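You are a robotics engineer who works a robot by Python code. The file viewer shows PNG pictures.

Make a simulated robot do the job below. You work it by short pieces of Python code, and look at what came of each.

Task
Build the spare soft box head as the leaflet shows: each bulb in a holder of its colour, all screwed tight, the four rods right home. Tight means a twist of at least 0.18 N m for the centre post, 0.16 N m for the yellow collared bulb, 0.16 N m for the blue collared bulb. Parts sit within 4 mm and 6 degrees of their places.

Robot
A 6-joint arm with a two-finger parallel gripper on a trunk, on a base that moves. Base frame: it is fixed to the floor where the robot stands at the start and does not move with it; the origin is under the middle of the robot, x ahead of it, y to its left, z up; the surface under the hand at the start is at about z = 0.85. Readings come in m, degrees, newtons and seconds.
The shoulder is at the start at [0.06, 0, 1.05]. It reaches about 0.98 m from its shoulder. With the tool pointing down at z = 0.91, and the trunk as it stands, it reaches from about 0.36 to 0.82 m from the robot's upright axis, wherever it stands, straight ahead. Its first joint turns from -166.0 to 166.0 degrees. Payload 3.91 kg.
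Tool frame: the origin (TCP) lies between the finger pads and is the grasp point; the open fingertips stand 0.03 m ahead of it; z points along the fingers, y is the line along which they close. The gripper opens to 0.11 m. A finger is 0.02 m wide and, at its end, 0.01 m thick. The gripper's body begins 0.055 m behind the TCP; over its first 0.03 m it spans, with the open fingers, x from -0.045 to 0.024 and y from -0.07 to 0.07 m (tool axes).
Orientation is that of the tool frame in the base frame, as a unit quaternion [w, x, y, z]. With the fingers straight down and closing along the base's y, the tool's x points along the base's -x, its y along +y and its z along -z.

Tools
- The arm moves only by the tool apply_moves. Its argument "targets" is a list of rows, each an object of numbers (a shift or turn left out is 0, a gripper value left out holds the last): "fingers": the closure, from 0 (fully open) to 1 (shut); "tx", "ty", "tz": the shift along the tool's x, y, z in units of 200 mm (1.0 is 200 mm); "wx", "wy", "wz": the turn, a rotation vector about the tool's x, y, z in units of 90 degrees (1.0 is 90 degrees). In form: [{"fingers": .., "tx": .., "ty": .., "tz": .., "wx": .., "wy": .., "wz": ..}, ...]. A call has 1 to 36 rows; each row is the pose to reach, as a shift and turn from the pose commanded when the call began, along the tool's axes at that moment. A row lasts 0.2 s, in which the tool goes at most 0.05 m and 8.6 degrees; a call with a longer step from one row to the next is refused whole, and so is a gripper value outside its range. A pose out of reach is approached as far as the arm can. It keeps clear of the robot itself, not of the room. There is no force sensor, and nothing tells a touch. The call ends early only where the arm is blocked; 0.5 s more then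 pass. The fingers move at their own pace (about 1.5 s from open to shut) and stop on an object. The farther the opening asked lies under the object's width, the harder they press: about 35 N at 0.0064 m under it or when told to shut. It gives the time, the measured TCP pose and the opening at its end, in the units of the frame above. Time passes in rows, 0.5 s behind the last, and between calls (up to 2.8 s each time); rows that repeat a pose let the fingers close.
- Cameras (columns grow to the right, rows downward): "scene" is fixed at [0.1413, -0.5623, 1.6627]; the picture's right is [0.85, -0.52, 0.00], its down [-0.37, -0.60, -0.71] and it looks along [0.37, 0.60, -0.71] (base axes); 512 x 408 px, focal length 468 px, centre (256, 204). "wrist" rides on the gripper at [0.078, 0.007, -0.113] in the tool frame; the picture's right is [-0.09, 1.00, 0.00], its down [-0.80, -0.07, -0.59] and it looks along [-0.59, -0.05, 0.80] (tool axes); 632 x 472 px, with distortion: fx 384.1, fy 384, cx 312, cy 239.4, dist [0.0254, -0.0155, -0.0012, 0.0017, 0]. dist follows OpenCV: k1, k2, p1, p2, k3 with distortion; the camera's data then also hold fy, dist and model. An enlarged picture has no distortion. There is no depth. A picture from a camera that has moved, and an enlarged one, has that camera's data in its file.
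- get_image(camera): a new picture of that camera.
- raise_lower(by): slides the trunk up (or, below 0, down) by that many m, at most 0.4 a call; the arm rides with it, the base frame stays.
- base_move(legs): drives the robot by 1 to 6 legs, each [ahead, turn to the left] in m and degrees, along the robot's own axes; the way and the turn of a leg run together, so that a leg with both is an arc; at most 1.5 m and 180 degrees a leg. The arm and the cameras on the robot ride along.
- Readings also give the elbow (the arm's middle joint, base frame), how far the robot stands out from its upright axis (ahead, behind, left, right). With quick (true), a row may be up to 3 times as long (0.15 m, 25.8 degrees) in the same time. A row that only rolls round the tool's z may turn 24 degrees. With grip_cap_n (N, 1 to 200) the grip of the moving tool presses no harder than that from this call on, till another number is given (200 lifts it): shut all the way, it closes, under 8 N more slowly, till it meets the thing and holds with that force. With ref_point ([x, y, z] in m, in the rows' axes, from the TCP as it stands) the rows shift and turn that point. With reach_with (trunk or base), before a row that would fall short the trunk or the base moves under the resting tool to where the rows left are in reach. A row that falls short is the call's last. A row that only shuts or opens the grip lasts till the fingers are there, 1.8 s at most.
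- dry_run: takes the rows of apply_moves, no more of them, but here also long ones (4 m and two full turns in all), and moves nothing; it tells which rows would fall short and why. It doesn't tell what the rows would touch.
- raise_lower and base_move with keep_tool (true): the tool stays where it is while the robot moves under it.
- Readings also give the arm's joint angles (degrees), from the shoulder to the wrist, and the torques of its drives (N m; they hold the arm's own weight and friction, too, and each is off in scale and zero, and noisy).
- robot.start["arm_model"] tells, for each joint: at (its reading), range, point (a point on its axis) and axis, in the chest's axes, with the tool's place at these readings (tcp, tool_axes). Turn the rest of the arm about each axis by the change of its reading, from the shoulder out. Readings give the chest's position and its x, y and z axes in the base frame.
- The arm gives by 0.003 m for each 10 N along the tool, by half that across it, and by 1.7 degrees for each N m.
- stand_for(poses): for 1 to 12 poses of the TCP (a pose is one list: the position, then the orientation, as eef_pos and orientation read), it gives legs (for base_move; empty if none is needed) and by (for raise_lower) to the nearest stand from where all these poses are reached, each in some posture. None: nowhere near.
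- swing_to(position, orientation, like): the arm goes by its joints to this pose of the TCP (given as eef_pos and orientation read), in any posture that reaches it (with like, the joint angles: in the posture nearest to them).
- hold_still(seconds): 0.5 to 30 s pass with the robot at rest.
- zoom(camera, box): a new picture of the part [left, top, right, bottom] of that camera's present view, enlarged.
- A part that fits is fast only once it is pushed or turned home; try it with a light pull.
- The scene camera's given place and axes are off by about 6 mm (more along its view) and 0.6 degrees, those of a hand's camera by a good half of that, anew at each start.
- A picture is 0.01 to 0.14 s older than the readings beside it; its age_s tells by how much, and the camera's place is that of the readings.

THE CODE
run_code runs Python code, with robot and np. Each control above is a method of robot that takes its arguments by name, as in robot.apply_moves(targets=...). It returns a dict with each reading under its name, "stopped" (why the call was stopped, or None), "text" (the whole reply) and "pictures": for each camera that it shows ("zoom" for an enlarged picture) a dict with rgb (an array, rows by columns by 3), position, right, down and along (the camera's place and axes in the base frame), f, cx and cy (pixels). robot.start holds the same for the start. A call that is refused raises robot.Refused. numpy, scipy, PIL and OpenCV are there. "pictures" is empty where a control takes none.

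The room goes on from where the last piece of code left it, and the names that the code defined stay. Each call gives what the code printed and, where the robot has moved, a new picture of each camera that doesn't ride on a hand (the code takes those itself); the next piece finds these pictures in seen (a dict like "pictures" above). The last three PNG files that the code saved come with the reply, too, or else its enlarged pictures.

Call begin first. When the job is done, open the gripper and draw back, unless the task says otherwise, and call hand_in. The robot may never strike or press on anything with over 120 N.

Request:
begin()

```text
The code runs in /workdir/runs/start0.
clock: 0.0
eef_pos: [0.4185, 0.116, 1.2071]
orientation: [0.0, 0.0, 1.0, 0.0]
grip_width: 0.1099
joint angles: [-17.9, -4.5, 0.0, 106.4, 0.0, 78.1, 17.9]
joint torques: [0.64, -8.69, -0.08, -8.6, 0.01, -0.02, 0.03]
elbow: [0.0658, 0.0056, 1.4524]
trunk travel left (down, up): [-0.475, 0.135]
robot x, y, heading: [-0.0012, -0.0, -0.1]
stands out: [0.467, 0.26, 0.263, 0.263]
chest position: [0.0, -0.0001, 1.0496]
chest axes: [[1.0, 0.0, 0.0], [0.0, 1.0, 0.0], [0.0, 0.0, 1.0]]
at 0 s; pictures: scene
```

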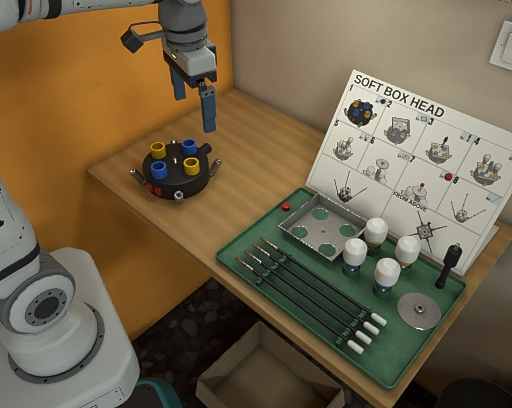

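```python
import json
print({k:v for k,v in robot.start.items() if k not in ('pictures',)})
from PIL import Image
def save(p,name):
    Image.fromarray(p['rgb']).save(name)
r=robot.zoom(camera='scene',box=[300,60,512,280]); save(r['pictures']['zoom'],'leaf.png'); print(r['text'], r['pictures']['zoom']['rgb'].shape)
r=robot.zoom(camera='scene',box=[110,120,240,220]); save(r['pictures']['zoom'],'head.png')
r=robot.get_image(camera='wrist'); save(r['pictures']['wrist'],'w.png'); print({k:v for k,v in r['pictures']['wrist'].items() if k!='rgb'})
```

```text
{'stopped': None, 'text': 'clock: 0.0\neef_pos: [0.4185, 0.116, 1.2071]\norientation: [0.0, 0.0, 1.0, 0.0]\ngrip_width: 0.1099\njoint angles: [-17.9, -4.5, 0.0, 106.4, 0.0, 78.1, 17.9]\njoint torques: [0.64, -8.69, -0.08, -8.6, 0.01, -0.02, 0.03]\nelbow: [0.0658, 0.0056, 1.4524]\ntrunk travel left (down, up): [-0.475, 0.135]\nrobot x, y, heading: [-0.0012, -0.0, -0.1]\nstands out: [0.467, 0.26, 0.263, 0.263]\nchest position: [0.0, -0.0001, 1.0496]\nchest axes: [[1.0, 0.0, 0.0], [0.0, 1.0, 0.0], [0.0, 0.0, 1.0]]', 'clock': 0.0, 'eef_pos': [0.4185, 0.116, 1.2071], 'orientation': [0.0, 0.0, 1.0, 0.0], 'grip_width': 0.1099, 'joint angles': [-17.9, -4.5, 0.0, 106.4, 0.0, 78.1, 17.9], 'joint torques': [0.64, -8.69, -0.08, -8.6, 0.01, -0.02, 0.03], 'elbow': [0.0658, 0.0056, 1.4524], 'trunk travel left (down, up)': [-0.475, 0.135], 'robot x, y, heading': [-0.0012, -0.0, -0.1], 'stands out': [0.467, 0.26, 0.263, 0.263], 'chest position': [0.0, -0.0001, 1.0496], 'chest axes': [[1.0, 0.0, 0.0], [0.0, 1.0, 0.0], [0.0, 0.0, 1.0]], 'arm_model': {'at': [-17.89, -4.46, 0.0, 106.38, -0.01, 78.08, 17.9], 'range': [[-164.0, 164.0], [-84.0, 118.0], [0.0, 0.0], [2.0, 147.0], [-164.0, 164.0], [-115.0, 115.0], [-172.0, 172.0]], 'point': [[0.06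, 0.0, -0.1598], [0.06, 0.0, 0.0002], [0.0511, -0.0029, 0.1198], [0.0662, 0.002, 0.4019], [0.1839, 0.04, 0.4144], [0.4181, 0.1156, 0.3625], [0.4181, 0.1156, 0.2925]], 'axis': [[0.0, 0.0, -1.0], [-0.3073, 0.9516, 0.0], [0.0, 0.0, 0.0], [-0.3073, 0.9516, 0.0], [0.9311, 0.3007, -0.2065], [-0.3073, 0.9516, -0.0001], [0.0001, 0.0, -1.0]], 'slides': [False, False, False, False, False, False, False], 'tcp': [0.4182, 0.1156, 0.1575], 'tool_axes': [[-1.0, 0.0, -0.0001], [0.0, 1.0, 0.0], [0.0001, 0.0, -1.0]]}}
1.85 times; it has an f, cx and cy of its own (408, 512, 3)
{'position': array([0.3399, 0.1216, 1.3189]), 'right': array([ 8.760e-02,  9.961e-01, -7.000e-04]), 'down': array([ 0.8004, -0.0699,  0.5954]), 'along': array([ 0.5931, -0.0527, -0.8035]), 'f': 384.1, 'cx': 312.0, 'cy': 239.4, 'fy': 384.0, 'dist': array([ 0.0254, -0.0155, -0.0012,  0.0017,  0.    ]), 'model': 'radial', 'age_s': 0.043}
at 0 s; pictures: leaf.png, head.png, w.png
```

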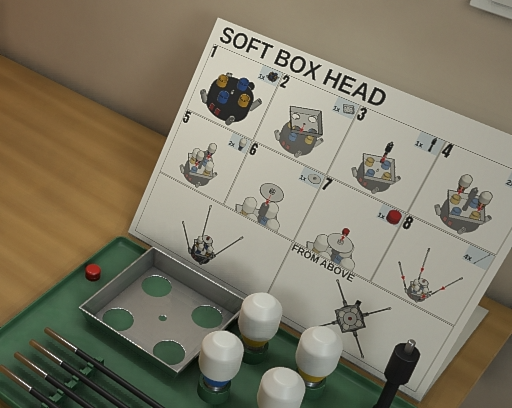

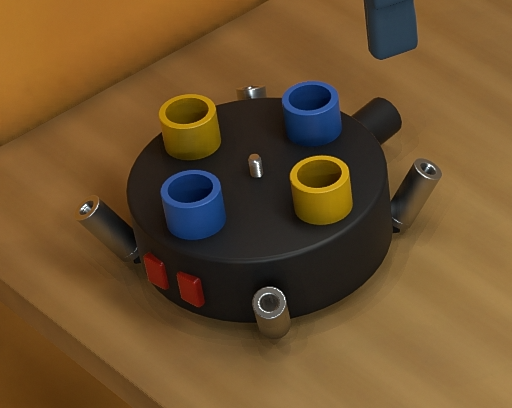

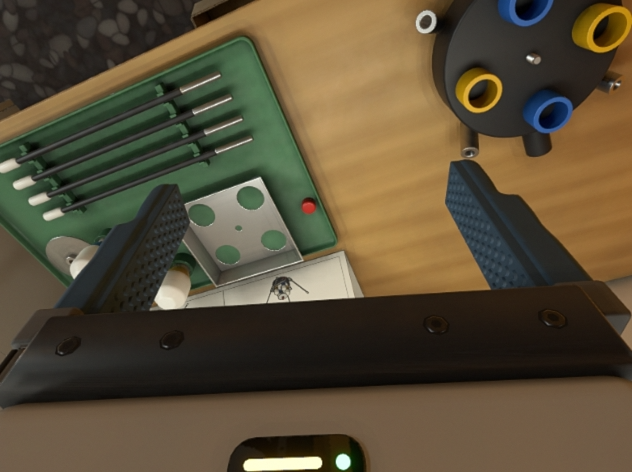

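```python
def zs(box,cam='scene'):
    return robot.zoom(camera=cam,box=box)['pictures']['zoom']
def mont(ims,cols,name):
    h=max(i.shape[0] for i in ims); w=max(i.shape[1] for i in ims)
    rows=(len(ims)+cols-1)//cols
    M=np.zeros((h*rows,w*cols,3),np.uint8)
    for k,i in enumerate(ims):
        M[(k//cols)*h:(k//cols)*h+i.shape[0],(k%cols)*w:(k%cols)*w+i.shape[1]]=i
    Image.fromarray(M).save(name)
cs=[(362,108),(400,128),(441,147),(488,168),(345,145),(377,168),(416,190),(466,208),(349,192),(425,230)]
ims=[zs([c[0]-34,c[1]-28,c[0]+34,c[1]+26])['rgb'] if c[0]<478 else zs([444,140,512,194])['rgb'] for c in cs]
mont(ims[:4],2,'a.png');mont(ims[4:8],2,'b.png');mont(ims[8:],2,'c.png')
```

```text
at 0 s; pictures: a.png, b.png, c.png
```

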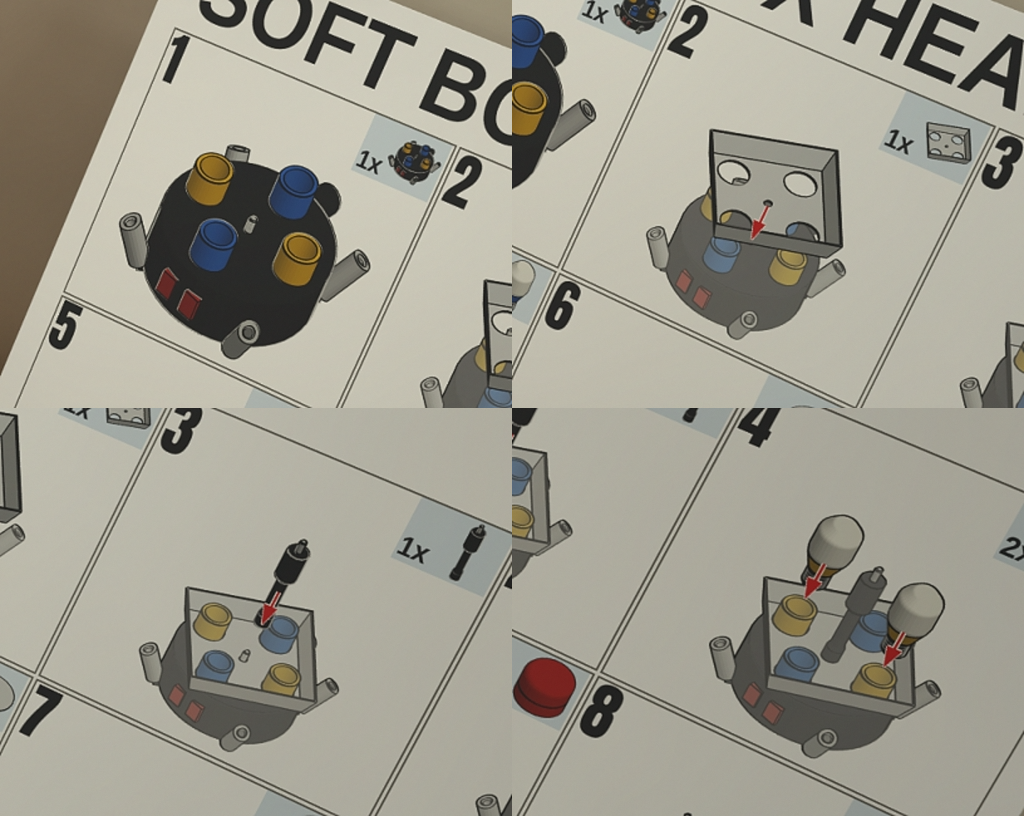

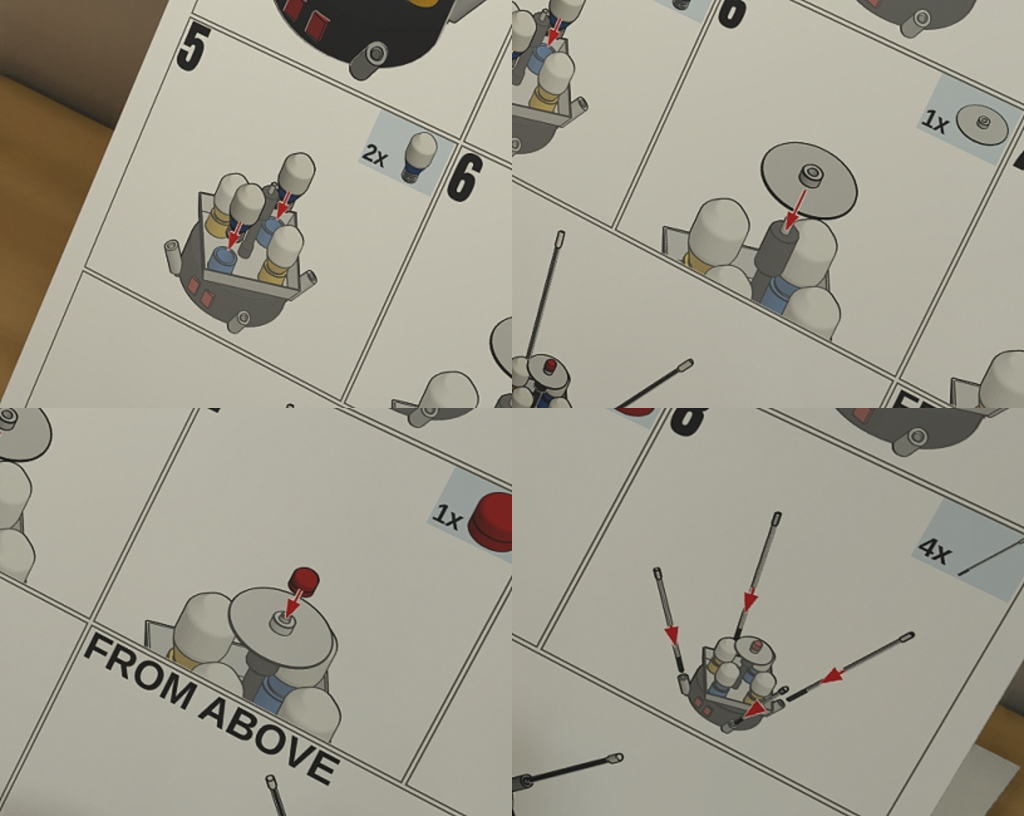

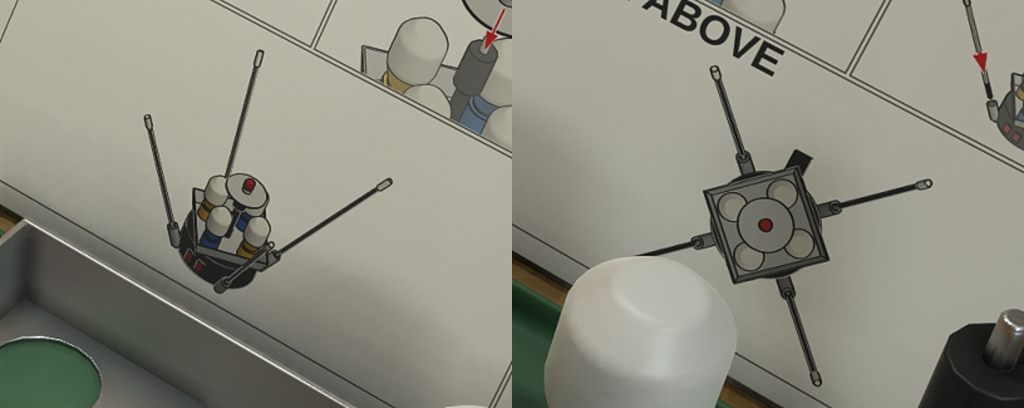

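```python
ims=[zs(b)['rgb'] for b in ([270,185,380,272],[330,205,440,305],[390,230,490,335],[225,225,400,365])]
mont(ims,2,'a.png')
ims=[zs(b)['rgb'] for b in ([264,190,310,226],[425,235,485,295],[335,305,400,360],[228,228,298,285])]
mont(ims,2,'b.png')
```

```text
at 0 s; pictures: a.png, b.png
```

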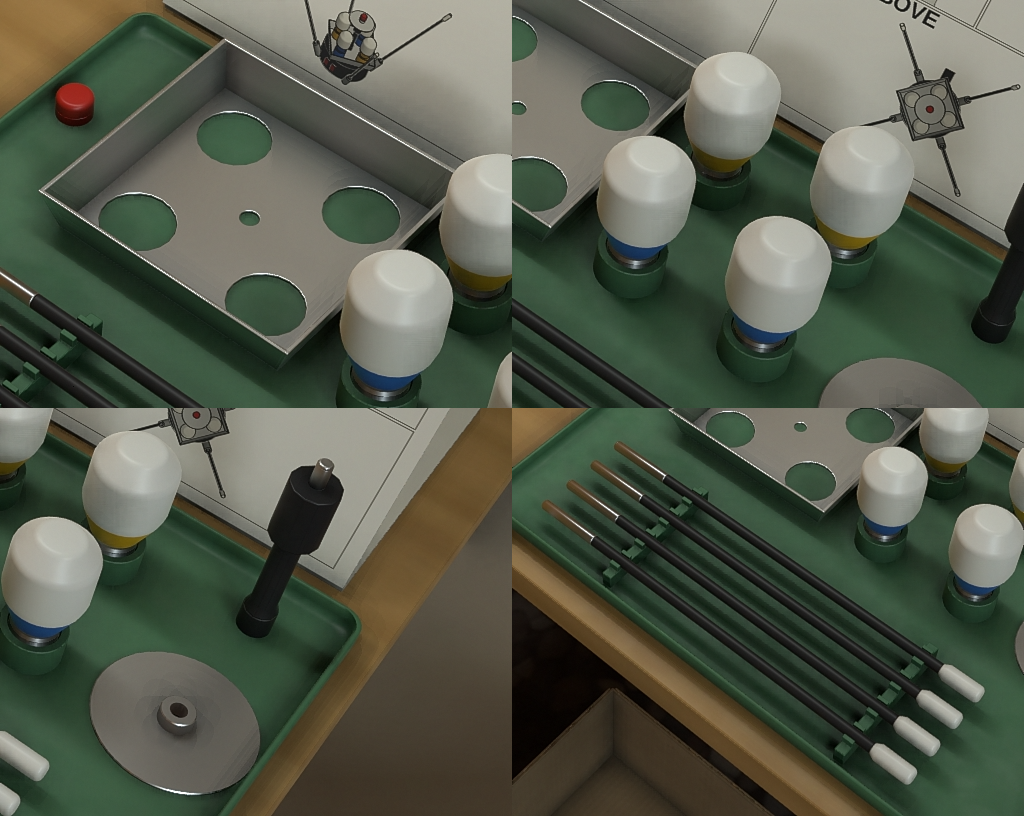

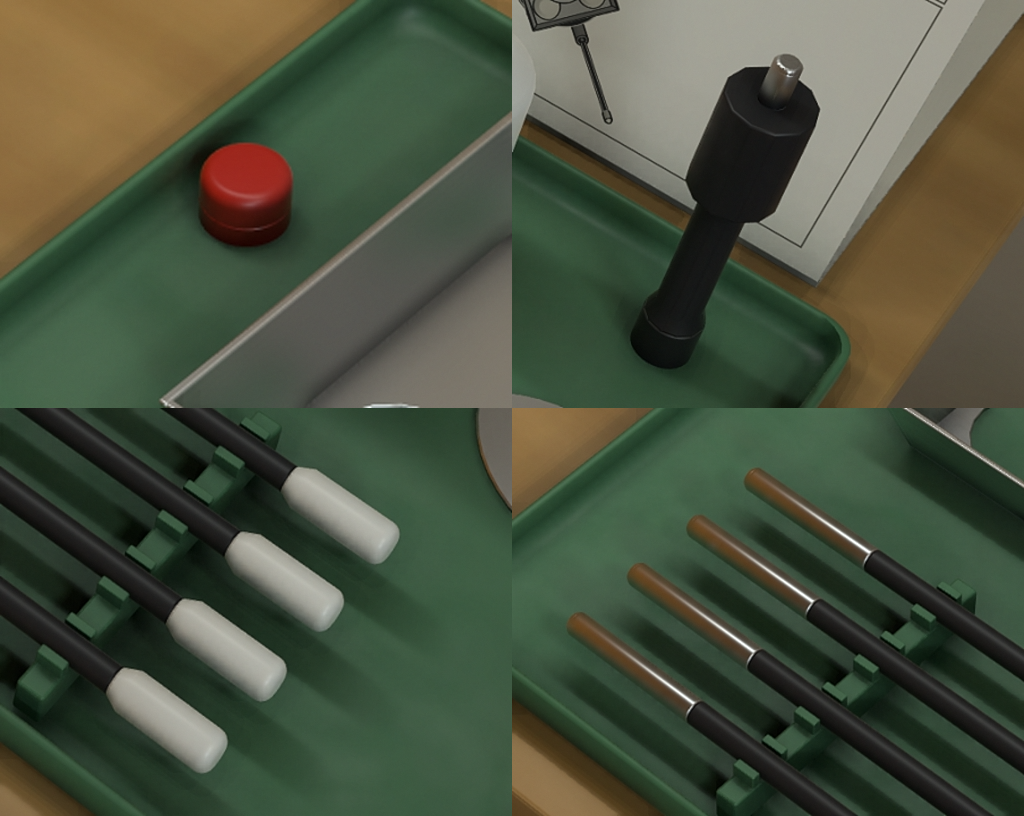

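```python
import cv2, time
from scipy.spatial.transform import Rotation as Rot
np.set_printoptions(precision=4,suppress=True,linewidth=160)
def q2R(q): return Rot.from_quat([q[1],q[2],q[3],q[0]]).as_matrix()
def R2q(R):
    x,y,z,w=Rot.from_matrix(R).as_quat(); return [float(w),float(x),float(y),float(z)]
def ray(p,uv):
    u,v=uv
    if 'dist' in p and p['dist'] is not None:
        K=np.array([[p['f'],0,p['cx']],[0,p.get('fy',p['f']),p['cy']],[0,0,1]])
        x,y=cv2.undistortPoints(np.array([[[u,v]]],float),K,np.array(p['dist'],float))[0,0]
    else: x,y=(u-p['cx'])/p['f'],(v-p['cy'])/p['f']
    d=np.array(p['right'])*x+np.array(p['down'])*y+np.array(p['along'])
    return np.array(p['position'],float),d/np.linalg.norm(d)
def onz(p,uv,z):
    o,d=ray(p,uv); return o+d*(z-o[2])/d[2]
def proj(p,X):
    X=np.atleast_2d(X)-np.array(p['position'])
    c=np.stack([X@np.array(p['right']),X@np.array(p['down']),X@np.array(p['along'])],1)
    if 'dist' in p and p['dist'] is not None:
        K=np.array([[p['f'],0,p['cx']],[0,p.get('fy',p['f']),p['cy']],[0,0,1]])
        return cv2.projectPoints(c,np.zeros(3),np.zeros(3),K,np.array(p['dist'],float))[0][:,0]
    return np.stack([p['cx']+p['f']*c[:,0]/c[:,2],p['cy']+p['f']*c[:,1]/c[:,2]],1)
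def tri(obs):
    A=np.zeros((3,3));b=np.zeros(3)
    rs=[ray(p,uv) for p,uv in obs]
    for o,d in rs:
        M=np.eye(3)-np.outer(d,d);A+=M;b+=M@o
    X=np.linalg.solve(A,b)
    return X,[float(np.linalg.norm(np.cross(X-o,d))) for o,d in rs]
S=robot.start['pictures']['scene']
W0=robot.get_image(camera='wrist')['pictures']['wrist']
print({k:v for k,v in S.items() if k!='rgb'})
for n,a,b in [('stud',(174.7,160),(535,59)),('cap',(286,205.5),(308,205)),('sock near',(178.5,194),(426,21)),('sock right',(218.3,161.5),(470,152)),('yel',(191.5,162.5),(479,89)),('reflhole',(323.5,231.5),(238,228))]:
    print(n,tri([(S,a),(W0,b)]))
for n,a,z in [('table corner',(86,171),.85),('back corner',(233,88),.85),('traycorner',(217,257),.86),('traycorner2',(388,388),.86),('traycorner3',(466,287),.86),('traycorner4',(302,188),.86),('post',(440,285),.853),('disc',(419,310),.855),('bulb',(353,274),.853),('bulb',(382,294),.853),('bulb',(375,250),.853),('bulb',(403,269),.853),('leafl',(305,183),.85),('leafr',(462,276),.85),('rod tip',(237,259),.865),('rod end',(363,352),.865),('rod tip',(261,239),.865),('rod end',(386,324),.865)]:
    print(n,onz(S,a,z))
```

```text
{'position': array([ 0.1413, -0.5623,  1.6627]), 'right': array([ 0.8537, -0.5207,  0.    ]), 'down': array([-0.3682, -0.6037, -0.7071]), 'along': array([ 0.3682,  0.6037, -0.7071]), 'f': 468.3, 'cx': 256.0, 'cy': 204.0, 'age_s': 0.036}
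stud (array([0.4467, 0.3377, 0.8947]), [0.0001935668382673835, 0.00019356683826746659])
cap (array([0.6257, 0.0904, 0.8482]), [0.00014755398993166572, 0.00014755398993187538])
sock near (array([0.4046, 0.2277, 0.8849]), [0.0005474715683982013, 0.0005474715683982057])
sock right (array([0.5506, 0.2964, 0.8749]), [0.001236871002221137, 0.0012368710022210613])
yel (array([0.4652, 0.2764, 0.921 ]), [0.0019851293930149456, 0.001985129393015007])
reflhole (array([ 0.6597, -0.0196,  0.8401]), [0.002003649482841691, 0.0020036494828415624])
table corner [0.2455 0.4705 0.85  ]
back corner [0.7791 0.6276 0.85  ]
traycorner [0.4018 0.0279 0.86  ]
traycorner2 [ 0.5196 -0.3832  0.86  ]
traycorner3 [ 0.8026 -0.3085  0.86  ]
traycorner4 [0.6874 0.1114 0.86  ]
post [ 0.766  -0.2746  0.853 ]
disc [ 0.6834 -0.2961  0.855 ]
bulb [ 0.6294 -0.1582  0.853 ]
bulb [ 0.6476 -0.2284  0.853 ]
bulb [ 0.7137 -0.1326  0.853 ]
bulb [ 0.7296 -0.2039  0.853 ]
leafl [0.7117 0.1311 0.85  ]
leafr [ 0.8258 -0.2815  0.85  ]
rod tip [ 0.4344 -0.0031  0.865 ]
rod end [ 0.5244 -0.3103  0.865 ]
rod tip [0.5085 0.0182 0.865 ]
rod end [ 0.6    -0.2889  0.865 ]
at 0 s; pictures: none, as the robot has not moved
```

```python
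from scipy.spatial.transform import Slerp
import pickle
class St: pass
st=St(); st.p=np.array(robot.start['eef_pos']); st.R=q2R(robot.start['orientation']); st.last=robot.start
def Rz(a): return Rot.from_euler('z',a,degrees=True).as_matrix()
def Rx(a): return Rot.from_euler('x',a,degrees=True).as_matrix()
def Ry(a): return Rot.from_euler('y',a,degrees=True).as_matrix()
R0=np.diag([-1.,1,-1])
def Rd(yaw=0,tilt=0):  # tilt>0: camera looks more steeply down
    return Rz(yaw)@R0@Ry(tilt)
def mp(r=None):
    r=r or st.last
    return np.array(r['eef_pos']),q2R(r['orientation'])
def rep(r=None,tag=''):
    r=r or st.last
    p,R=mp(r)
    print(tag,'t%.0f'%r['clock'],'p',p,'dp(mm)',np.round((p-st.p)*1000,1),'dR',np.round(Rot.from_matrix(R@st.R.T).as_rotvec(degrees=True),2),'g',r['grip_width'],'j',r['joint angles'],'tq',r['joint torques'],'STOP:'+str(r['stopped']) if r['stopped'] else '')
def mkrow(p,R,f=None):
    t=st.R.T@(np.array(p)-st.p)/0.2
    w=Rot.from_matrix(st.R.T@R).as_rotvec(degrees=True)/90
    d=dict(tx=float(t[0]),ty=float(t[1]),tz=float(t[2]),wx=float(w[0]),wy=float(w[1]),wz=float(w[2]))
    if f is not None: d['fingers']=float(f)
    return d
def send(poses,**kw):
    # poses: list of (p,R[,f])
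    for i in range(0,len(poses),36):
        ch=poses[i:i+36]
        r=robot.apply_moves(targets=[mkrow(*c) for c in ch],**kw)
        st.last=r
        if r['stopped']:
            print('STOPPED',r['text'])
            st.p,st.R=mp(r)
            raise RuntimeError('stopped')
        st.p,st.R=np.array(ch[-1][0],float),np.array(ch[-1][1])
    return r
def seg(p0,Ra,p1,Rb,v=0.03,w=7,ease=True):
    p0=np.array(p0,float);p1=np.array(p1,float)
    rv=Rot.from_matrix(Ra.T@Rb).as_rotvec()
    n=max(np.linalg.norm(p1-p0)/v,np.degrees(np.linalg.norm(rv))/w,1e-6)
    if ease and n>2:
        N=int(np.ceil(n))+2
        wt=np.ones(N);wt[0]=wt[-1]=1/3;wt[1]=wt[-2]=2/3
        s=np.cumsum(wt)/wt.sum()
    else:
        N=int(np.ceil(n)); s=np.arange(1,N+1)/N
    return [(p0+(p1-p0)*k,Ra@Rot.from_rotvec(rv*k).as_matrix()) for k in s]
def go(p=None,R=None,v=0.03,w=7,**kw):
    p=st.p if p is None else p; R=st.R if R is None else R
    return send(seg(st.p,st.R,p,R,v,w),**kw)
def path(pts,v=0.03,w=7,**kw):
    P=[];p0,Ra=st.p,st.R
    for p,R in pts:
        p=p0 if p is None else p; R=Ra if R is None else R
        P+=seg(p0,Ra,p,R,v,w);p0,Ra=np.array(p,float),R
    return send(P,**kw)
def grip(width,cap=None,n=1):
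    kw={} if cap is None else dict(grip_cap_n=cap)
    return send([(st.p,st.R,min(1,max(0,1-width/0.11)))]*n,**kw)
def dry(pts):
    r=robot.dry_run(targets=[mkrow(p,R) for p,R in pts]); print(r['text']); return r
views={}
def snap(name=None,cam='wrist',file=True):
    r=robot.get_image(camera=cam); p=r['pictures'][cam]; p=dict(p); p['tp'],p['tR']=mp()
    if name:
        views[name]=p
        if file: save(p,name+'.png')
    return p
def zsnap(name,box,cam='wrist',file=True):
    p=dict(zs([int(round(b)) for b in box],cam)); p['tp'],p['tR']=mp(); views[name]=p
    if file: save(p,name+'.png')
    return p
go([0.42,0.30,1.12],Rd(0)); rep()
p=snap('h0'); print({k:v for k,v in p.items() if k!='rgb'}); print(robot.get_image(camera='wrist').keys())
```

```text
t2 p [0.4191 0.2999 1.12  ] dp(mm) [-0.9 -0.1  0. ] dR [-0.11  0.    0.  ] g 0.1099 j [-40.0, 11.0, 0.0, 102.1, 0.0, 66.9, 40.0] tq [0.96, -15.12, -0.06, -8.23, 0.08, -0.14, 0.0] 
{'position': array([0.3411, 0.3068, 1.2314]), 'right': array([ 0.0881,  0.9961, -0.0011]), 'down': array([ 0.8009, -0.0702,  0.5947]), 'along': array([ 0.5923, -0.0533, -0.8039]), 'f': 384.1, 'cx': 312.0, 'cy': 239.4, 'fy': 384.0, 'dist': array([ 0.0254, -0.0155, -0.0012,  0.0017,  0.    ]), 'model': 'radial', 'age_s': 0.037, 'tp': array([0.4191, 0.2999, 1.12  ]), 'tR': array([[-1.   ,  0.   ,  0.   ],
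       [ 0.   ,  1.   , -0.002],
       [-0.   , -0.002, -1.   ]])}
dict_keys(['stopped', 'text', 'taken', 'pictures'])
at 2 s; pictures: scene, h0.png
```

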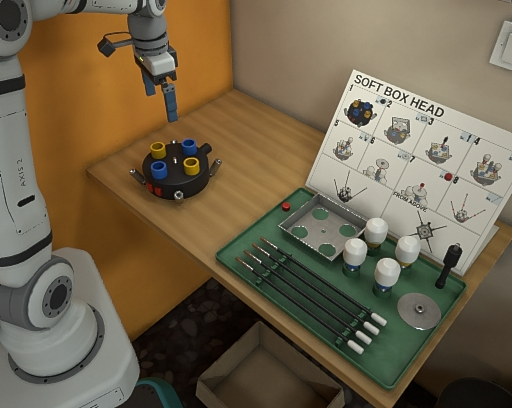

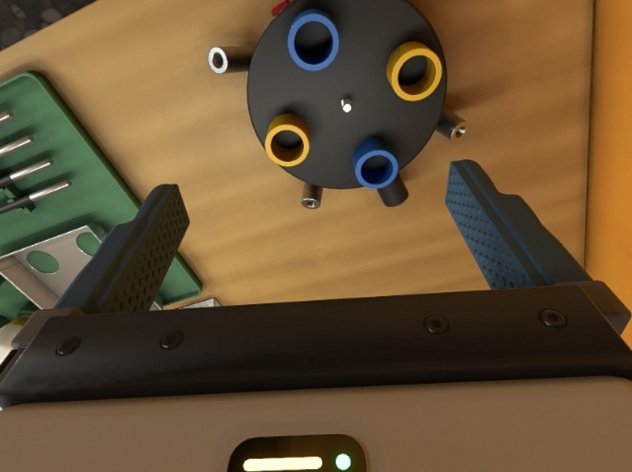

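```python
def campose_tool(p):
    Rc=np.stack([p['right'],p['down'],p['along']],1)
    return p['tR'].T@(p['position']-p['tp']), p['tR'].T@Rc
print(campose_tool(views['h0']))
H0=np.array([0.447,0.338,0.90])
def viewpose(T,yaw,tilt=0,dist=0.27,uv=(312,140)):
    R=Rd(yaw,tilt); c,Rc=campose_tool(views['h0'])
    d=Rc@np.array([(uv[0]-312)/384,(uv[1]-239.4)/384,1]); d/=np.linalg.norm(d)
    return np.array(T)-R@(c+d*dist),R
L=[]
for k,(yaw,tilt,dist) in enumerate([(0,0,0.28),(-45,0,0.28),(-90,0,0.28),(-20,0,0.36),(45,0,0.28),(90,0,0.28),(135,0,0.28),(180,0,0.28)]):
    p,R=viewpose(H0,yaw,tilt,dist); go(p,R); rep(); L.append(snap('h%d'%(k+1),file=False)['rgb'])
mont(L[:4],2,'a.png');mont(L[4:],2,'b.png')
```

```text
(array([ 0.078 ,  0.0067, -0.1114]), array([[-0.0881, -0.8009, -0.5923],
       [ 0.9961, -0.0714, -0.0517],
       [-0.0009, -0.5946,  0.804 ]]))
 t4 p [0.4207 0.3396 1.0491] dp(mm) [ 0.1 -0.7  0.8] dR [0. 0. 0.] g 0.1099 j [-43.3, 18.3, 0.0, 103.7, 0.0, 58.0, 43.3] tq [0.28, -16.64, 0.02, -7.71, 0.07, -0.11, 0.06] 
 t6 p [0.4299 0.3579 1.0495] dp(mm) [-0.1 -0.4  1.2] dR [-0.11  0.04  0.08] g 0.1099 j [-44.1, 20.9, 0.0, 99.8, 0.0, 59.6, 89.0] tq [0.68, -17.54, -0.11, -8.31, 0.05, -0.02, 0.0] 
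 t8 p [0.4493 0.364  1.0472] dp(mm) [-0.  -0.4 -1.1] dR [0.24 0.24 0.16] g 0.1099 j [-42.9, 23.2, 0.0, 96.4, 0.3, 60.5, 132.7] tq [0.19, -19.56, -0.14, -8.18, -0.06, -0.14, -0.02] 
 t11 p [0.3958 0.3614 1.1222] dp(mm) [-0.1 -0.4 -0.2] dR [0.36 0.05 0.08] g 0.1099 j [-47.1, 14.1, 0.0, 97.5, 0.3, 68.2, 67.0] tq [1.14, -16.2, -0.19, -8.36, 0.06, -0.01, 0.0] 
 t14 p [0.4273 0.3206 1.0491] dp(mm) [ 0.6 -0.4  0.8] dR [0.   0.   0.18] g 0.1099 j [-41.2, 17.2, 0.0, 105.3, 0.0, 57.5, -4.0] tq [0.46, -17.09, -0.16, -7.82, -0.1, -0.11, 0.04] 
 t16 p [0.4449 0.3108 1.0479] dp(mm) [ 0.2 -0.8 -0.4] dR [-0.16  0.32 -0.  ] g 0.1099 j [-38.9, 18.4, 0.0, 103.7, 0.1, 58.2, -51.1] tq [0.86, -17.57, -0.03, -8.19, -0.09, -0.03, 0.06] 
 t18 p [0.4634 0.3161 1.0477] dp(mm) [-0.6 -1.6 -0.6] dR [ 0.09  0.21 -0.03] g 0.1099 j [-38.1, 20.7, 0.0, 100.1, 0.3, 59.2, -97.0] tq [0.33, -17.39, -0.11, -8.31, -0.07, -0.08, 0.06] 
 t21 p [0.4729 0.3344 1.0491] dp(mm) [-0.5 -1.3  0.8] dR [0.11 0.11 0.11] g 0.1099 j [-38.9, 23.1, 0.0, 96.4, 0.2, 60.6, -141.3] tq [1.23, -19.43, 0.09, -8.3, -0.01, -0.01, 0.03]
at 21 s; pictures: scene, a.png, b.png
```

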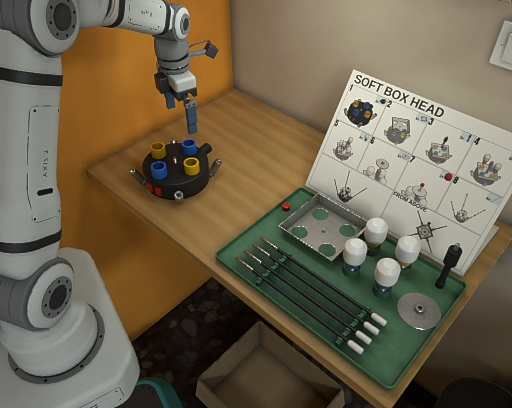

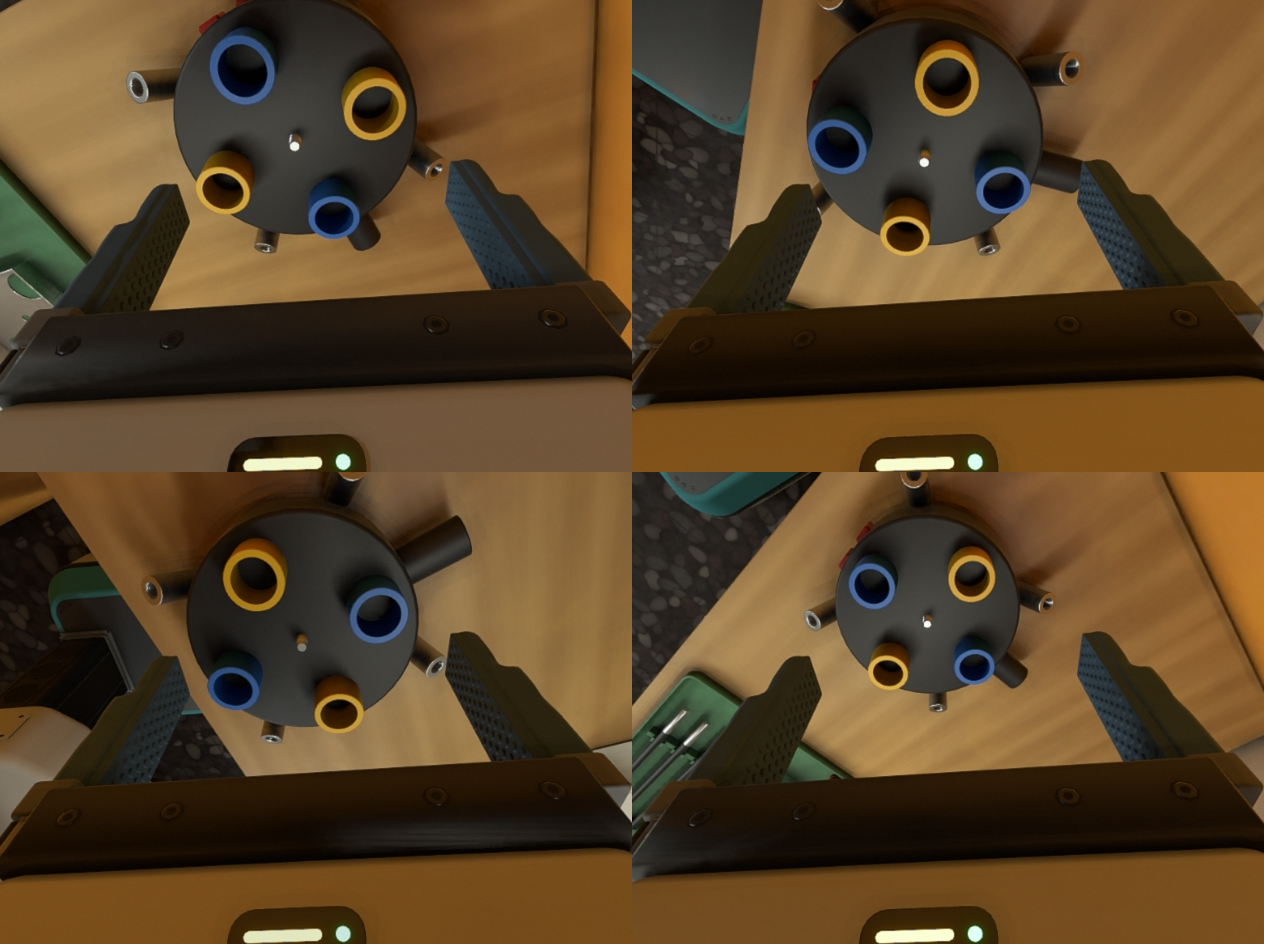

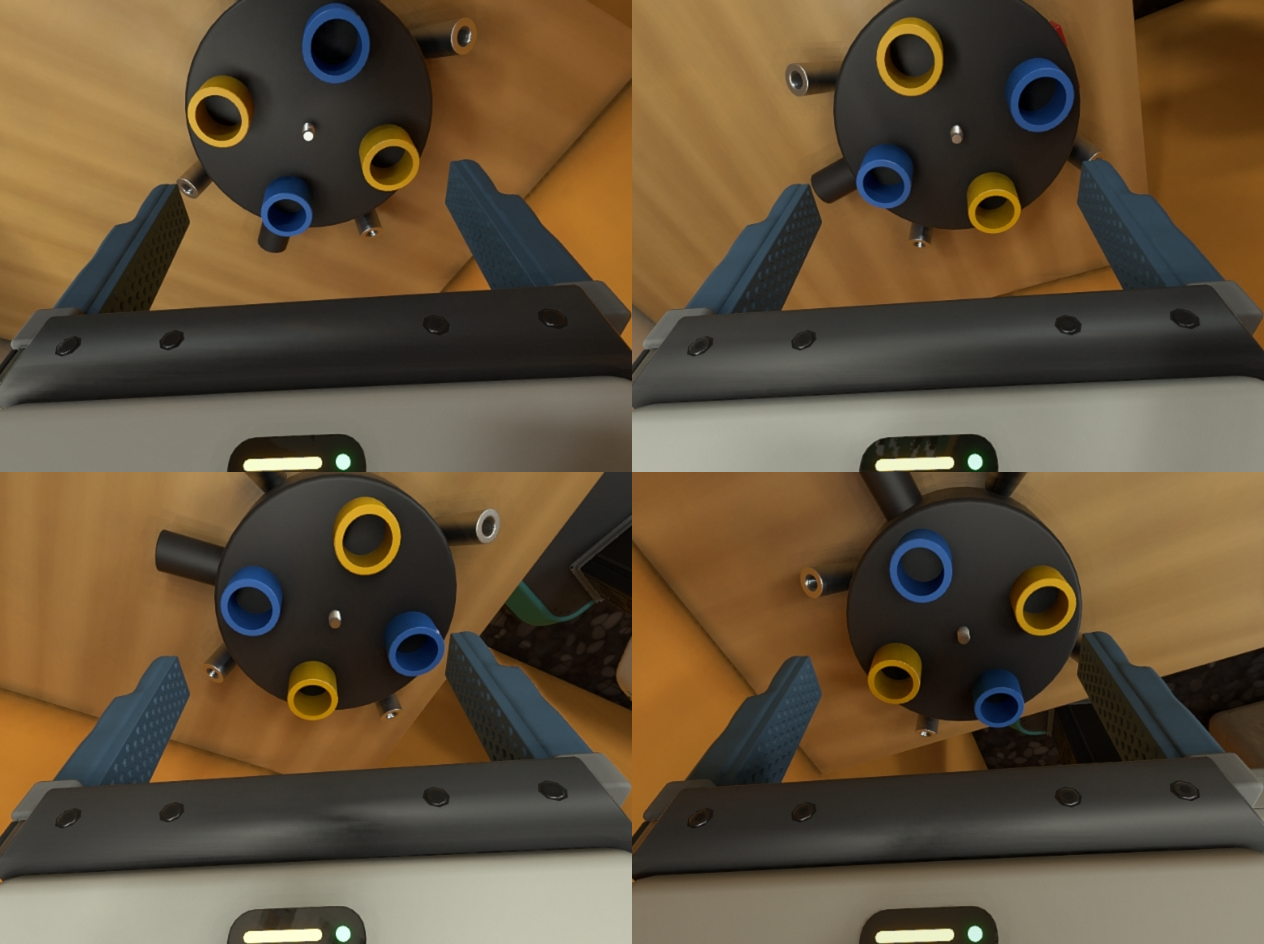

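```python
for k in range(9):
    c,Rc=campose_tool(views['h%d'%k]); print(k,c,Rot.from_matrix(Rc).as_rotvec(degrees=True))
# initial guess by hand
obs={'yA':[('h1',(223,188)),('h2',(904-632,235)),('h3',(339,713-472)),('h5',(218,115)),('h7',(312,698-472))],
}
o={'yA':{'h1':(223,188),'h2':(272,235),'h3':(339,241),'h4':(256,201),'h5':(218,117),'h6':(277,60),'h7':(367,69),'h8':(413,133)},
'bB':{'h1':(333,217),'h2':(371,190),'h3':(378,143),'h4':(342,195),'h5':(286,215),'h6':(251,183),'h7':(249,134),'h8':(289,100)},
'yC':{'h1':(374,107),'h2':(315,83),'h3':(254,107),'h4':(339,107),'h5':(390,166),'h6':(362,210),'h7':(312,227),'h8':(261,207)},
'bD':{'h1':(242,70),'h2':(204,146),'h3':(233,216),'h4':(240,114),'h5':(335,47),'h6':(410,99),'h7':(416,180),'h8':(367,235)}}
hold0={}
for n,d in o.items():
    X,e=tri([(views[v],uv) for v,uv in d.items()]); hold0[n]=X; print(n,X,np.round(np.array(e)*1000,1))
```

```text
0 [ 0.078   0.0067 -0.1114] [-27.6486 -30.1208  91.5192]
1 [ 0.0776  0.0034 -0.1112] [-27.5774 -30.2246  91.4779]
2 [ 0.078   0.0058 -0.1117] [-27.4289 -30.2428  91.4751]
3 [ 0.0758  0.008  -0.1125] [-27.7425 -30.1802  91.6086]
4 [ 0.0795  0.0047 -0.1119] [-27.6027 -30.1654  91.5281]
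5 [ 0.0792  0.0066 -0.1124] [-27.5666 -30.0973  91.4854]
6 [ 0.0788  0.0068 -0.1127] [-27.5947 -30.1898  91.3611]
7 [ 0.0784  0.0069 -0.1126] [-27.6345 -30.2293  91.5179]
8 [ 0.0804  0.0076 -0.1126] [-27.6938 -30.1168  91.4406]
yA [0.4604 0.275  0.9389] [1.  0.9 1.7 0.2 1.2 0.5 1.7 1.9]
bB [0.4876 0.346  0.9395] [1.7 0.7 1.  0.5 1.6 0.5 0.4 0.6]
yC [0.4165 0.3734 0.9385] [1.7 0.5 1.5 0.7 2.  0.7 1.4 1.8]
bD [0.389  0.3021 0.9396] [1.5 1.2 1.9 0.8 1.2 0.4 1.1 0.9]
at 21 s; pictures: none, as the robot has not moved
```

```python
from scipy.optimize import least_squares
from scipy.ndimage import map_coordinates, gaussian_filter
views['h0']['cp'],views['h0']['cR']=np.array([0.42,0.30,1.12]),Rd(0)
for k,(yaw,tilt,dist) in enumerate([(0,0,0.28),(-45,0,0.28),(-90,0,0.28),(-20,0,0.36),(45,0,0.28),(90,0,0.28),(135,0,0.28),(180,0,0.28)]):
    views['h%d'%(k+1)]['cp'],views['h%d'%(k+1)]['cR']=viewpose(H0,yaw,tilt,dist)
def circ(c,r,n=48,ax=(0,0,1),a0=0,a1=360):
    ax=np.array(ax,float);ax/=np.linalg.norm(ax)
    e1=np.cross([0,1,0],ax) if abs(ax[1])<0.9 else np.cross(ax,[0,0,1]); e1/=np.linalg.norm(e1); e2=np.cross(ax,e1)
    t=np.radians(a0+(a1-a0)*np.arange(n)/n)
    return np.array(c)+r*(np.outer(np.cos(t),e1)+np.outer(np.sin(t),e2))
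def edges(img,uv,nrm,pol,k=4,thr=4):
    s=np.arange(-k,k+.01,0.25); out=[]
    for a,n in zip(uv,nrm):
        P=a+s[:,None]*n
        if P.min()<1 or P[:,0].max()>img.shape[1]-2 or P[:,1].max()>img.shape[0]-2: continue
        v=map_coordinates(img,[P[:,1],P[:,0]],order=1)
        g=np.gradient(gaussian_filter(v,2,mode='nearest'))*4
        g=g*pol if pol else np.abs(g)
        i=np.argmax(g)
        if i<2 or i>len(s)-3 or g[i]<thr: continue
        d=(g[i-1]-g[i+1])/(2*(g[i-1]-2*g[i]+g[i+1])-1e-9)
        out.append(a+(s[i]+d*.25)*n)
    return np.array(out).reshape(-1,2)
def circ_edges(p,img,c,r,pol,k=4,n=48,ax=(0,0,1),thr=4):
    uv=proj(p,circ(c,r,n,ax)); t=np.roll(uv,-1,0)-np.roll(uv,1,0); nr=np.stack([t[:,1],-t[:,0]],1); nr/=np.linalg.norm(nr,axis=1)[:,None]
    if np.sum(nr*(uv-uv.mean(0)))<0: nr=-nr
    return edges(img,uv,nr,pol,k,thr)
def nrm_pts(p,uv):
    uv=np.array(uv,float).reshape(-1,2)
    if p.get('dist') is not None:
        K=np.array([[p['f'],0,p['cx']],[0,p.get('fy',p['f']),p['cy']],[0,0,1]])
        xy=cv2.undistortPoints(uv.reshape(-1,1,2),K,np.array(p['dist'],float))[:,0]
    else: xy=(uv-[p['cx'],p['cy']])/p['f']
    return np.c_[xy,np.ones(len(xy))]
def camR(p): return np.stack([p['right'],p['down'],p['along']],1)
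def setcam(p,o,Rc):
    q=dict(p); q['position']=o; q['right'],q['down'],q['along']=Rc[:,0],Rc[:,1],Rc[:,2]; return q
p=views['h1']
for uv in [(211,70),(274,70),(220,70),(266,70)]: print(np.linalg.norm(onz(p,uv,.939)-onz(p,(242.5,70),.939)))
E={}
for k in range(9):
    v='h%d'%k; p=views[v]
    for n,X in hold0.items():
        im=p['rgb'].astype(float); img=im[...,2] if n[0]=='b' else im[...,0]
        c=X.copy()
        if v in o[n]: c=onz(p,o[n][v],.939)
        for it in range(2):
            eo=circ_edges(p,img,c,0.0185,-1,k=3); ei=circ_edges(p,img,c,0.0138,1,k=3)
            Po=np.array([onz(p,u,.939) for u in eo]);Pi=np.array([onz(p,u,.939) for u in ei])
            s=least_squares(lambda x:np.r_[np.linalg.norm(Po[:,:2]-x[:2],axis=1)-x[2],np.linalg.norm(Pi[:,:2]-x[:2],axis=1)-x[3]]*1000,[c[0],c[1],.0185,.0138],loss='soft_l1',f_scale=.2)
            c[:2]=s.x[:2]
        E[v,n]=(nrm_pts(p,eo),nrm_pts(p,ei))
        if k<3: print(v,n,s.x,len(eo),len(ei),np.std(s.fun))
```

```text
0.016961273953523582
0.016965322988444543
0.012115976697462422
0.012656679929264112
h0 yA [0.4618 0.2754 0.0176 0.0133] 48 48 0.12390337364120123
h0 bB [0.4893 0.347  0.0177 0.0133] 48 48 0.16558441065583582
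h0 yC [0.4176 0.3744 0.0177 0.0133] 48 48 0.23077142974708606
h0 bD [0.3902 0.3026 0.0175 0.0133] 48 48 0.2737641720498844
h1 yA [0.462  0.2734 0.0175 0.0132] 48 48 0.1172349544631542
h1 bB [0.4894 0.3447 0.0177 0.0133] 48 48 0.19483277925572337
h1 yC [0.4178 0.372  0.0177 0.0133] 48 48 0.26382784109289353
h1 bD [0.3905 0.3006 0.0175 0.0133] 48 48 0.20858744889672842
h2 yA [0.4604 0.2746 0.0176 0.0132] 48 48 0.12612192038736222
h2 bB [0.4877 0.346  0.0175 0.0133] 48 48 0.18650236728877578
h2 yC [0.4161 0.3734 0.0176 0.0133] 48 48 0.32826643680920237
h2 bD [0.3889 0.302  0.0175 0.0133] 48 48 0.08538085573201457
at 21 s; pictures: none, as the robot has not moved
```

```python
vs=['h%d'%k for k in range(9)]
cN=np.mean([campose_tool(views[v])[0] for v in vs],0); RN=Rot.from_matrix([campose_tool(views[v])[1] for v in vs]).mean().as_matrix()
print(cN)
names=list(hold0)
def rv(x): return Rot.from_rotvec(x).as_matrix()
def lg(R): return Rot.from_matrix(R).as_rotvec()
def srcs(p):
    Rt=camR(p)@RN.T
    return [(p['cp'],p['cR']),(p['tp'],p['tR']),(p['position']-Rt@cN,Rt)]
def resid(x,show=False,sig=((.0007,.15),(.0007,.12),(.0012,.15))):
    c=cN+x[:3]; Rc=RN@rv(x[3:6]); C=x[6:14].reshape(4,2); z,ro,ri=x[14:17]; out=[x[:3]/.004,np.degrees(x[3:6])/.4]
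    for k,v in enumerate(vs):
        p=views[v]; d=x[17+6*k:23+6*k]; tp=p['cp']+d[:3]; tR=rv(d[3:])@p['cR']
        oc=tp+tR@c; Rw=tR@Rc
        for j,n in enumerate(names):
            for e,r in zip(E[v,n],(ro,ri)):
                D=e@Rw.T; P=oc+D*((z-oc[2])/D[:,2])[:,None]
                out.append((np.linalg.norm(P[:,:2]-C[j],axis=1)-r)/.0004)
        for (sp,sR),(a,b) in zip(srcs(p),sig):
            out+= [(sp-tp)/a,np.degrees(lg(sR@tR.T))/b]
        if show: print(v,*[(np.round((sp-tp)*1000,1),np.round(np.degrees(lg(sR@tR.T)),2)) for sp,sR in srcs(p)])
    return np.concatenate(out)
x0=np.r_[np.zeros(6),np.array([hold0[n][:2] for n in names]).ravel(),.939,.0176,.0133,np.zeros(6*len(vs))]
s=least_squares(resid,x0,loss='soft_l1',x_scale=.001); resid(s.x,True)
cov=np.linalg.inv(s.jac.T@s.jac); print(s.x[:17]); print(np.sqrt(np.diag(cov))[:17])
C=s.x[6:14].reshape(4,2); print(C.mean(0),np.linalg.norm(C-C.mean(0),axis=1),np.degrees(np.arctan2(*(C-C.mean(0)).T[::-1])))
```

```text
[ 0.0784  0.0063 -0.1121]
h0 (array([ 0.7, -1.9,  2.2]), array([ 0.04, -0.03,  0.01])) (array([-0.2, -2. ,  2.2]), array([-0.08, -0.03,  0.01])) (array([ 0.1, -1.5,  1.5]), array([-0.01, -0.03,  0.  ]))
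h1 (array([-0. ,  1. , -0.4]), array([ 0.06, -0.07,  0.  ])) (array([0. , 0.3, 0.5]), array([ 0.06, -0.07,  0.  ])) (array([ 0.9, -2.7, -0.4]), array([ 0.01, -0.08, -0.  ]))
h2 (array([ 0.2,  0.3, -1.1]), array([ 0.12, -0.12, -0.08])) (array([ 0.1, -0.1,  0.1]), array([ 0.01, -0.07,  0.  ])) (array([-0.2, -0.8, -0.4]), array([-0.04,  0.09, -0.02]))
h3 (array([-0.1,  0.8, -0.3]), array([-0.14, -0.02, -0.09])) (array([-0.1,  0.5, -1.3]), array([0.11, 0.23, 0.07])) (array([ 1.7, -2.3, -0.8]), array([ 0.02,  0.11, -0.02]))
h4 (array([-0.2,  0.5,  2.1]), array([-0.33, -0.06,  0.03])) (array([-0.3,  0.1,  1.8]), array([ 0.03, -0.01,  0.1 ])) (array([-1.9, -1. ,  1.6]), array([ 0.05, -0.  ,  0.07]))
h5 (array([-0.1,  0.7, -0.6]), array([ 0.02, -0.01, -0.2 ])) (array([0.5, 0.3, 0.2]), array([ 0.02, -0.01, -0.02])) (array([-0.5, -0.1,  0.4]), array([-0.02,  0.05,  0.  ]))
h6 (array([ 0. ,  0.5, -0.4]), array([ 0.07, -0.3 , -0.03])) (array([ 0.2, -0.3, -0.8]), array([-0.09,  0.03, -0.03])) (array([-0.3, -0.7, -0.1]), array([-0.09, -0.03,  0.08]))
h7 (array([ 0.2,  0.7, -0.2]), array([-0.15, -0.18,  0.08])) (array([-0.4, -0.9, -0.7]), array([-0.07,  0.03,  0.05])) (array([-0.9, -1.2, -0.2]), array([-0.03,  0.06,  0.01]))
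h8 (array([ 0. ,  1. , -0.5]), array([-0.06, -0.13, -0.17])) (array([-0.4, -0.2,  0.4]), array([ 0.05, -0.01, -0.05])) (array([ 1.5, -1.8,  0.9]), array([-0.01,  0.01,  0.02]))
[-0.002   0.0004 -0.0001  0.0026 -0.0014 -0.0044  0.4602  0.2774  0.4867  0.3475  0.4166  0.374   0.3901  0.3039  0.9436  0.0173  0.013 ]
[0.0014 0.0008 0.004  0.0009 0.0041 0.0056 0.0005 0.0008 0.0006 0.0004 0.0005 0.0005 0.0008 0.0006 0.0049 0.0002 0.0002]
[0.4384 0.3257] [0.053 0.053 0.053 0.053] [ -65.6805   24.2829  114.2895 -155.6851]
at 21 s; pictures: none, as the robot has not moved
```

```python
H0=np.array([0.4384,0.3257,0.93])
def snapc(name,file=False):
    p=snap(name,file=file); p['cp'],p['cR']=st.p.copy(),st.R.copy(); return p
L=[]
for k,(yaw,tilt,dist,uv) in enumerate([(160,25,0.28,(312,140)),(90,25,0.28,(312,140)),(90,-20,0.28,(312,130)),(20,-20,0.30,(312,130)),(0,30,0.28,(312,140)),(0,0,0.36,(130,90)),(0,0,0.36,(500,80)),(-60,25,0.26,(312,140))]):
    p,R=viewpose(H0,yaw,tilt,dist,uv); go(p,R); rep(); L.append(snapc('h%d'%(k+9))['rgb'])
mont(L[:4],2,'a.png');mont(L[4:],2,'b.png')
```

```text
t22 p [0.4021 0.3359 1.0755] dp(mm) [ 0.9 -0.9 -0. ] dR [ 0.26 -0.04 -0.35] g 0.1099 j [-54.6, 11.7, 0.0, 111.7, -30.5, 53.4, -87.4] tq [1.32, -14.08, -0.05, -8.31, -0.4, -0.01, -0.01] 
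 t26 p [0.4367 0.3649 1.0751] dp(mm) [ 0.6  0.4 -0.4] dR [-0.15 -0.02 -0.08] g 0.1099 j [-50.2, 30.2, 0.0, 83.7, -15.8, 86.0, -35.8] tq [0.5, -21.83, -0.02, -7.87, -0.42, 0.33, -0.02] 
 t28 p [0.4362 0.2564 1.0643] dp(mm) [-0.4  1.1 -0.5] dR [-0.05 -0.09  0.07] g 0.1099 j [-26.2, 8.3, 0.0, 116.9, 24.1, 48.2, -78.9] tq [1.27, -12.71, -0.06, -7.97, 0.35, -0.18, -0.02] 
 t31 p [0.3582 0.3003 1.0802] dp(mm) [-1.   0.9  0.2] dR [-0.02  0.   -0.01] g 0.1099 j [-49.7, -0.5, 0.0, 124.9, -15.6, 39.2, 40.4] tq [0.96, -9.37, -0.09, -8.42, -0.15, -0.28, -0.02] 
 t33 p [0.4888 0.3285 1.0705] dp(mm) [-0.9  0.5 -1.1] dR [0.   0.13 0.  ] g 0.1099 j [-31.7, 36.3, 0.0, 75.3, 15.3, 94.5, 29.3] tq [1.29, -23.3, -0.12, -7.97, 0.28, 0.46, 0.0] 
 t35 p [0.442  0.4722 1.1379] dp(mm) [-1.1  0.9  1.4] dR [-0.11 -0.23 -0.  ] g 0.1099 j [-51.1, 30.7, 0.0, 70.2, -0.1, 78.9, 51.1] tq [1.05, -22.72, 0.02, -8.54, 0.1, -0.14, -0.02] 
 t38 p [0.4234 0.178  1.137 ] dp(mm) [-1.2  0.   0.2] dR [ 0.23 -0.11  0.  ] g 0.1099 j [-26.0, 1.5, 0.0, 111.1, 0.1, 67.3, 25.9] tq [0.47, -11.02, -0.02, -8.48, -0.11, 0.05, 0.06] 
 t41 p [0.459  0.2938 1.0551] dp(mm) [ 0.3 -0.1 -0.4] dR [ 0.09  0.03 -0.12] g 0.1099 j [-26.3, 18.8, 0.0, 105.1, 28.9, 61.1, 71.2] tq [0.92, -16.87, -0.01, -7.91, 0.45, 0.16, -0.02]
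at 41 s; pictures: scene, a.png, b.png
```

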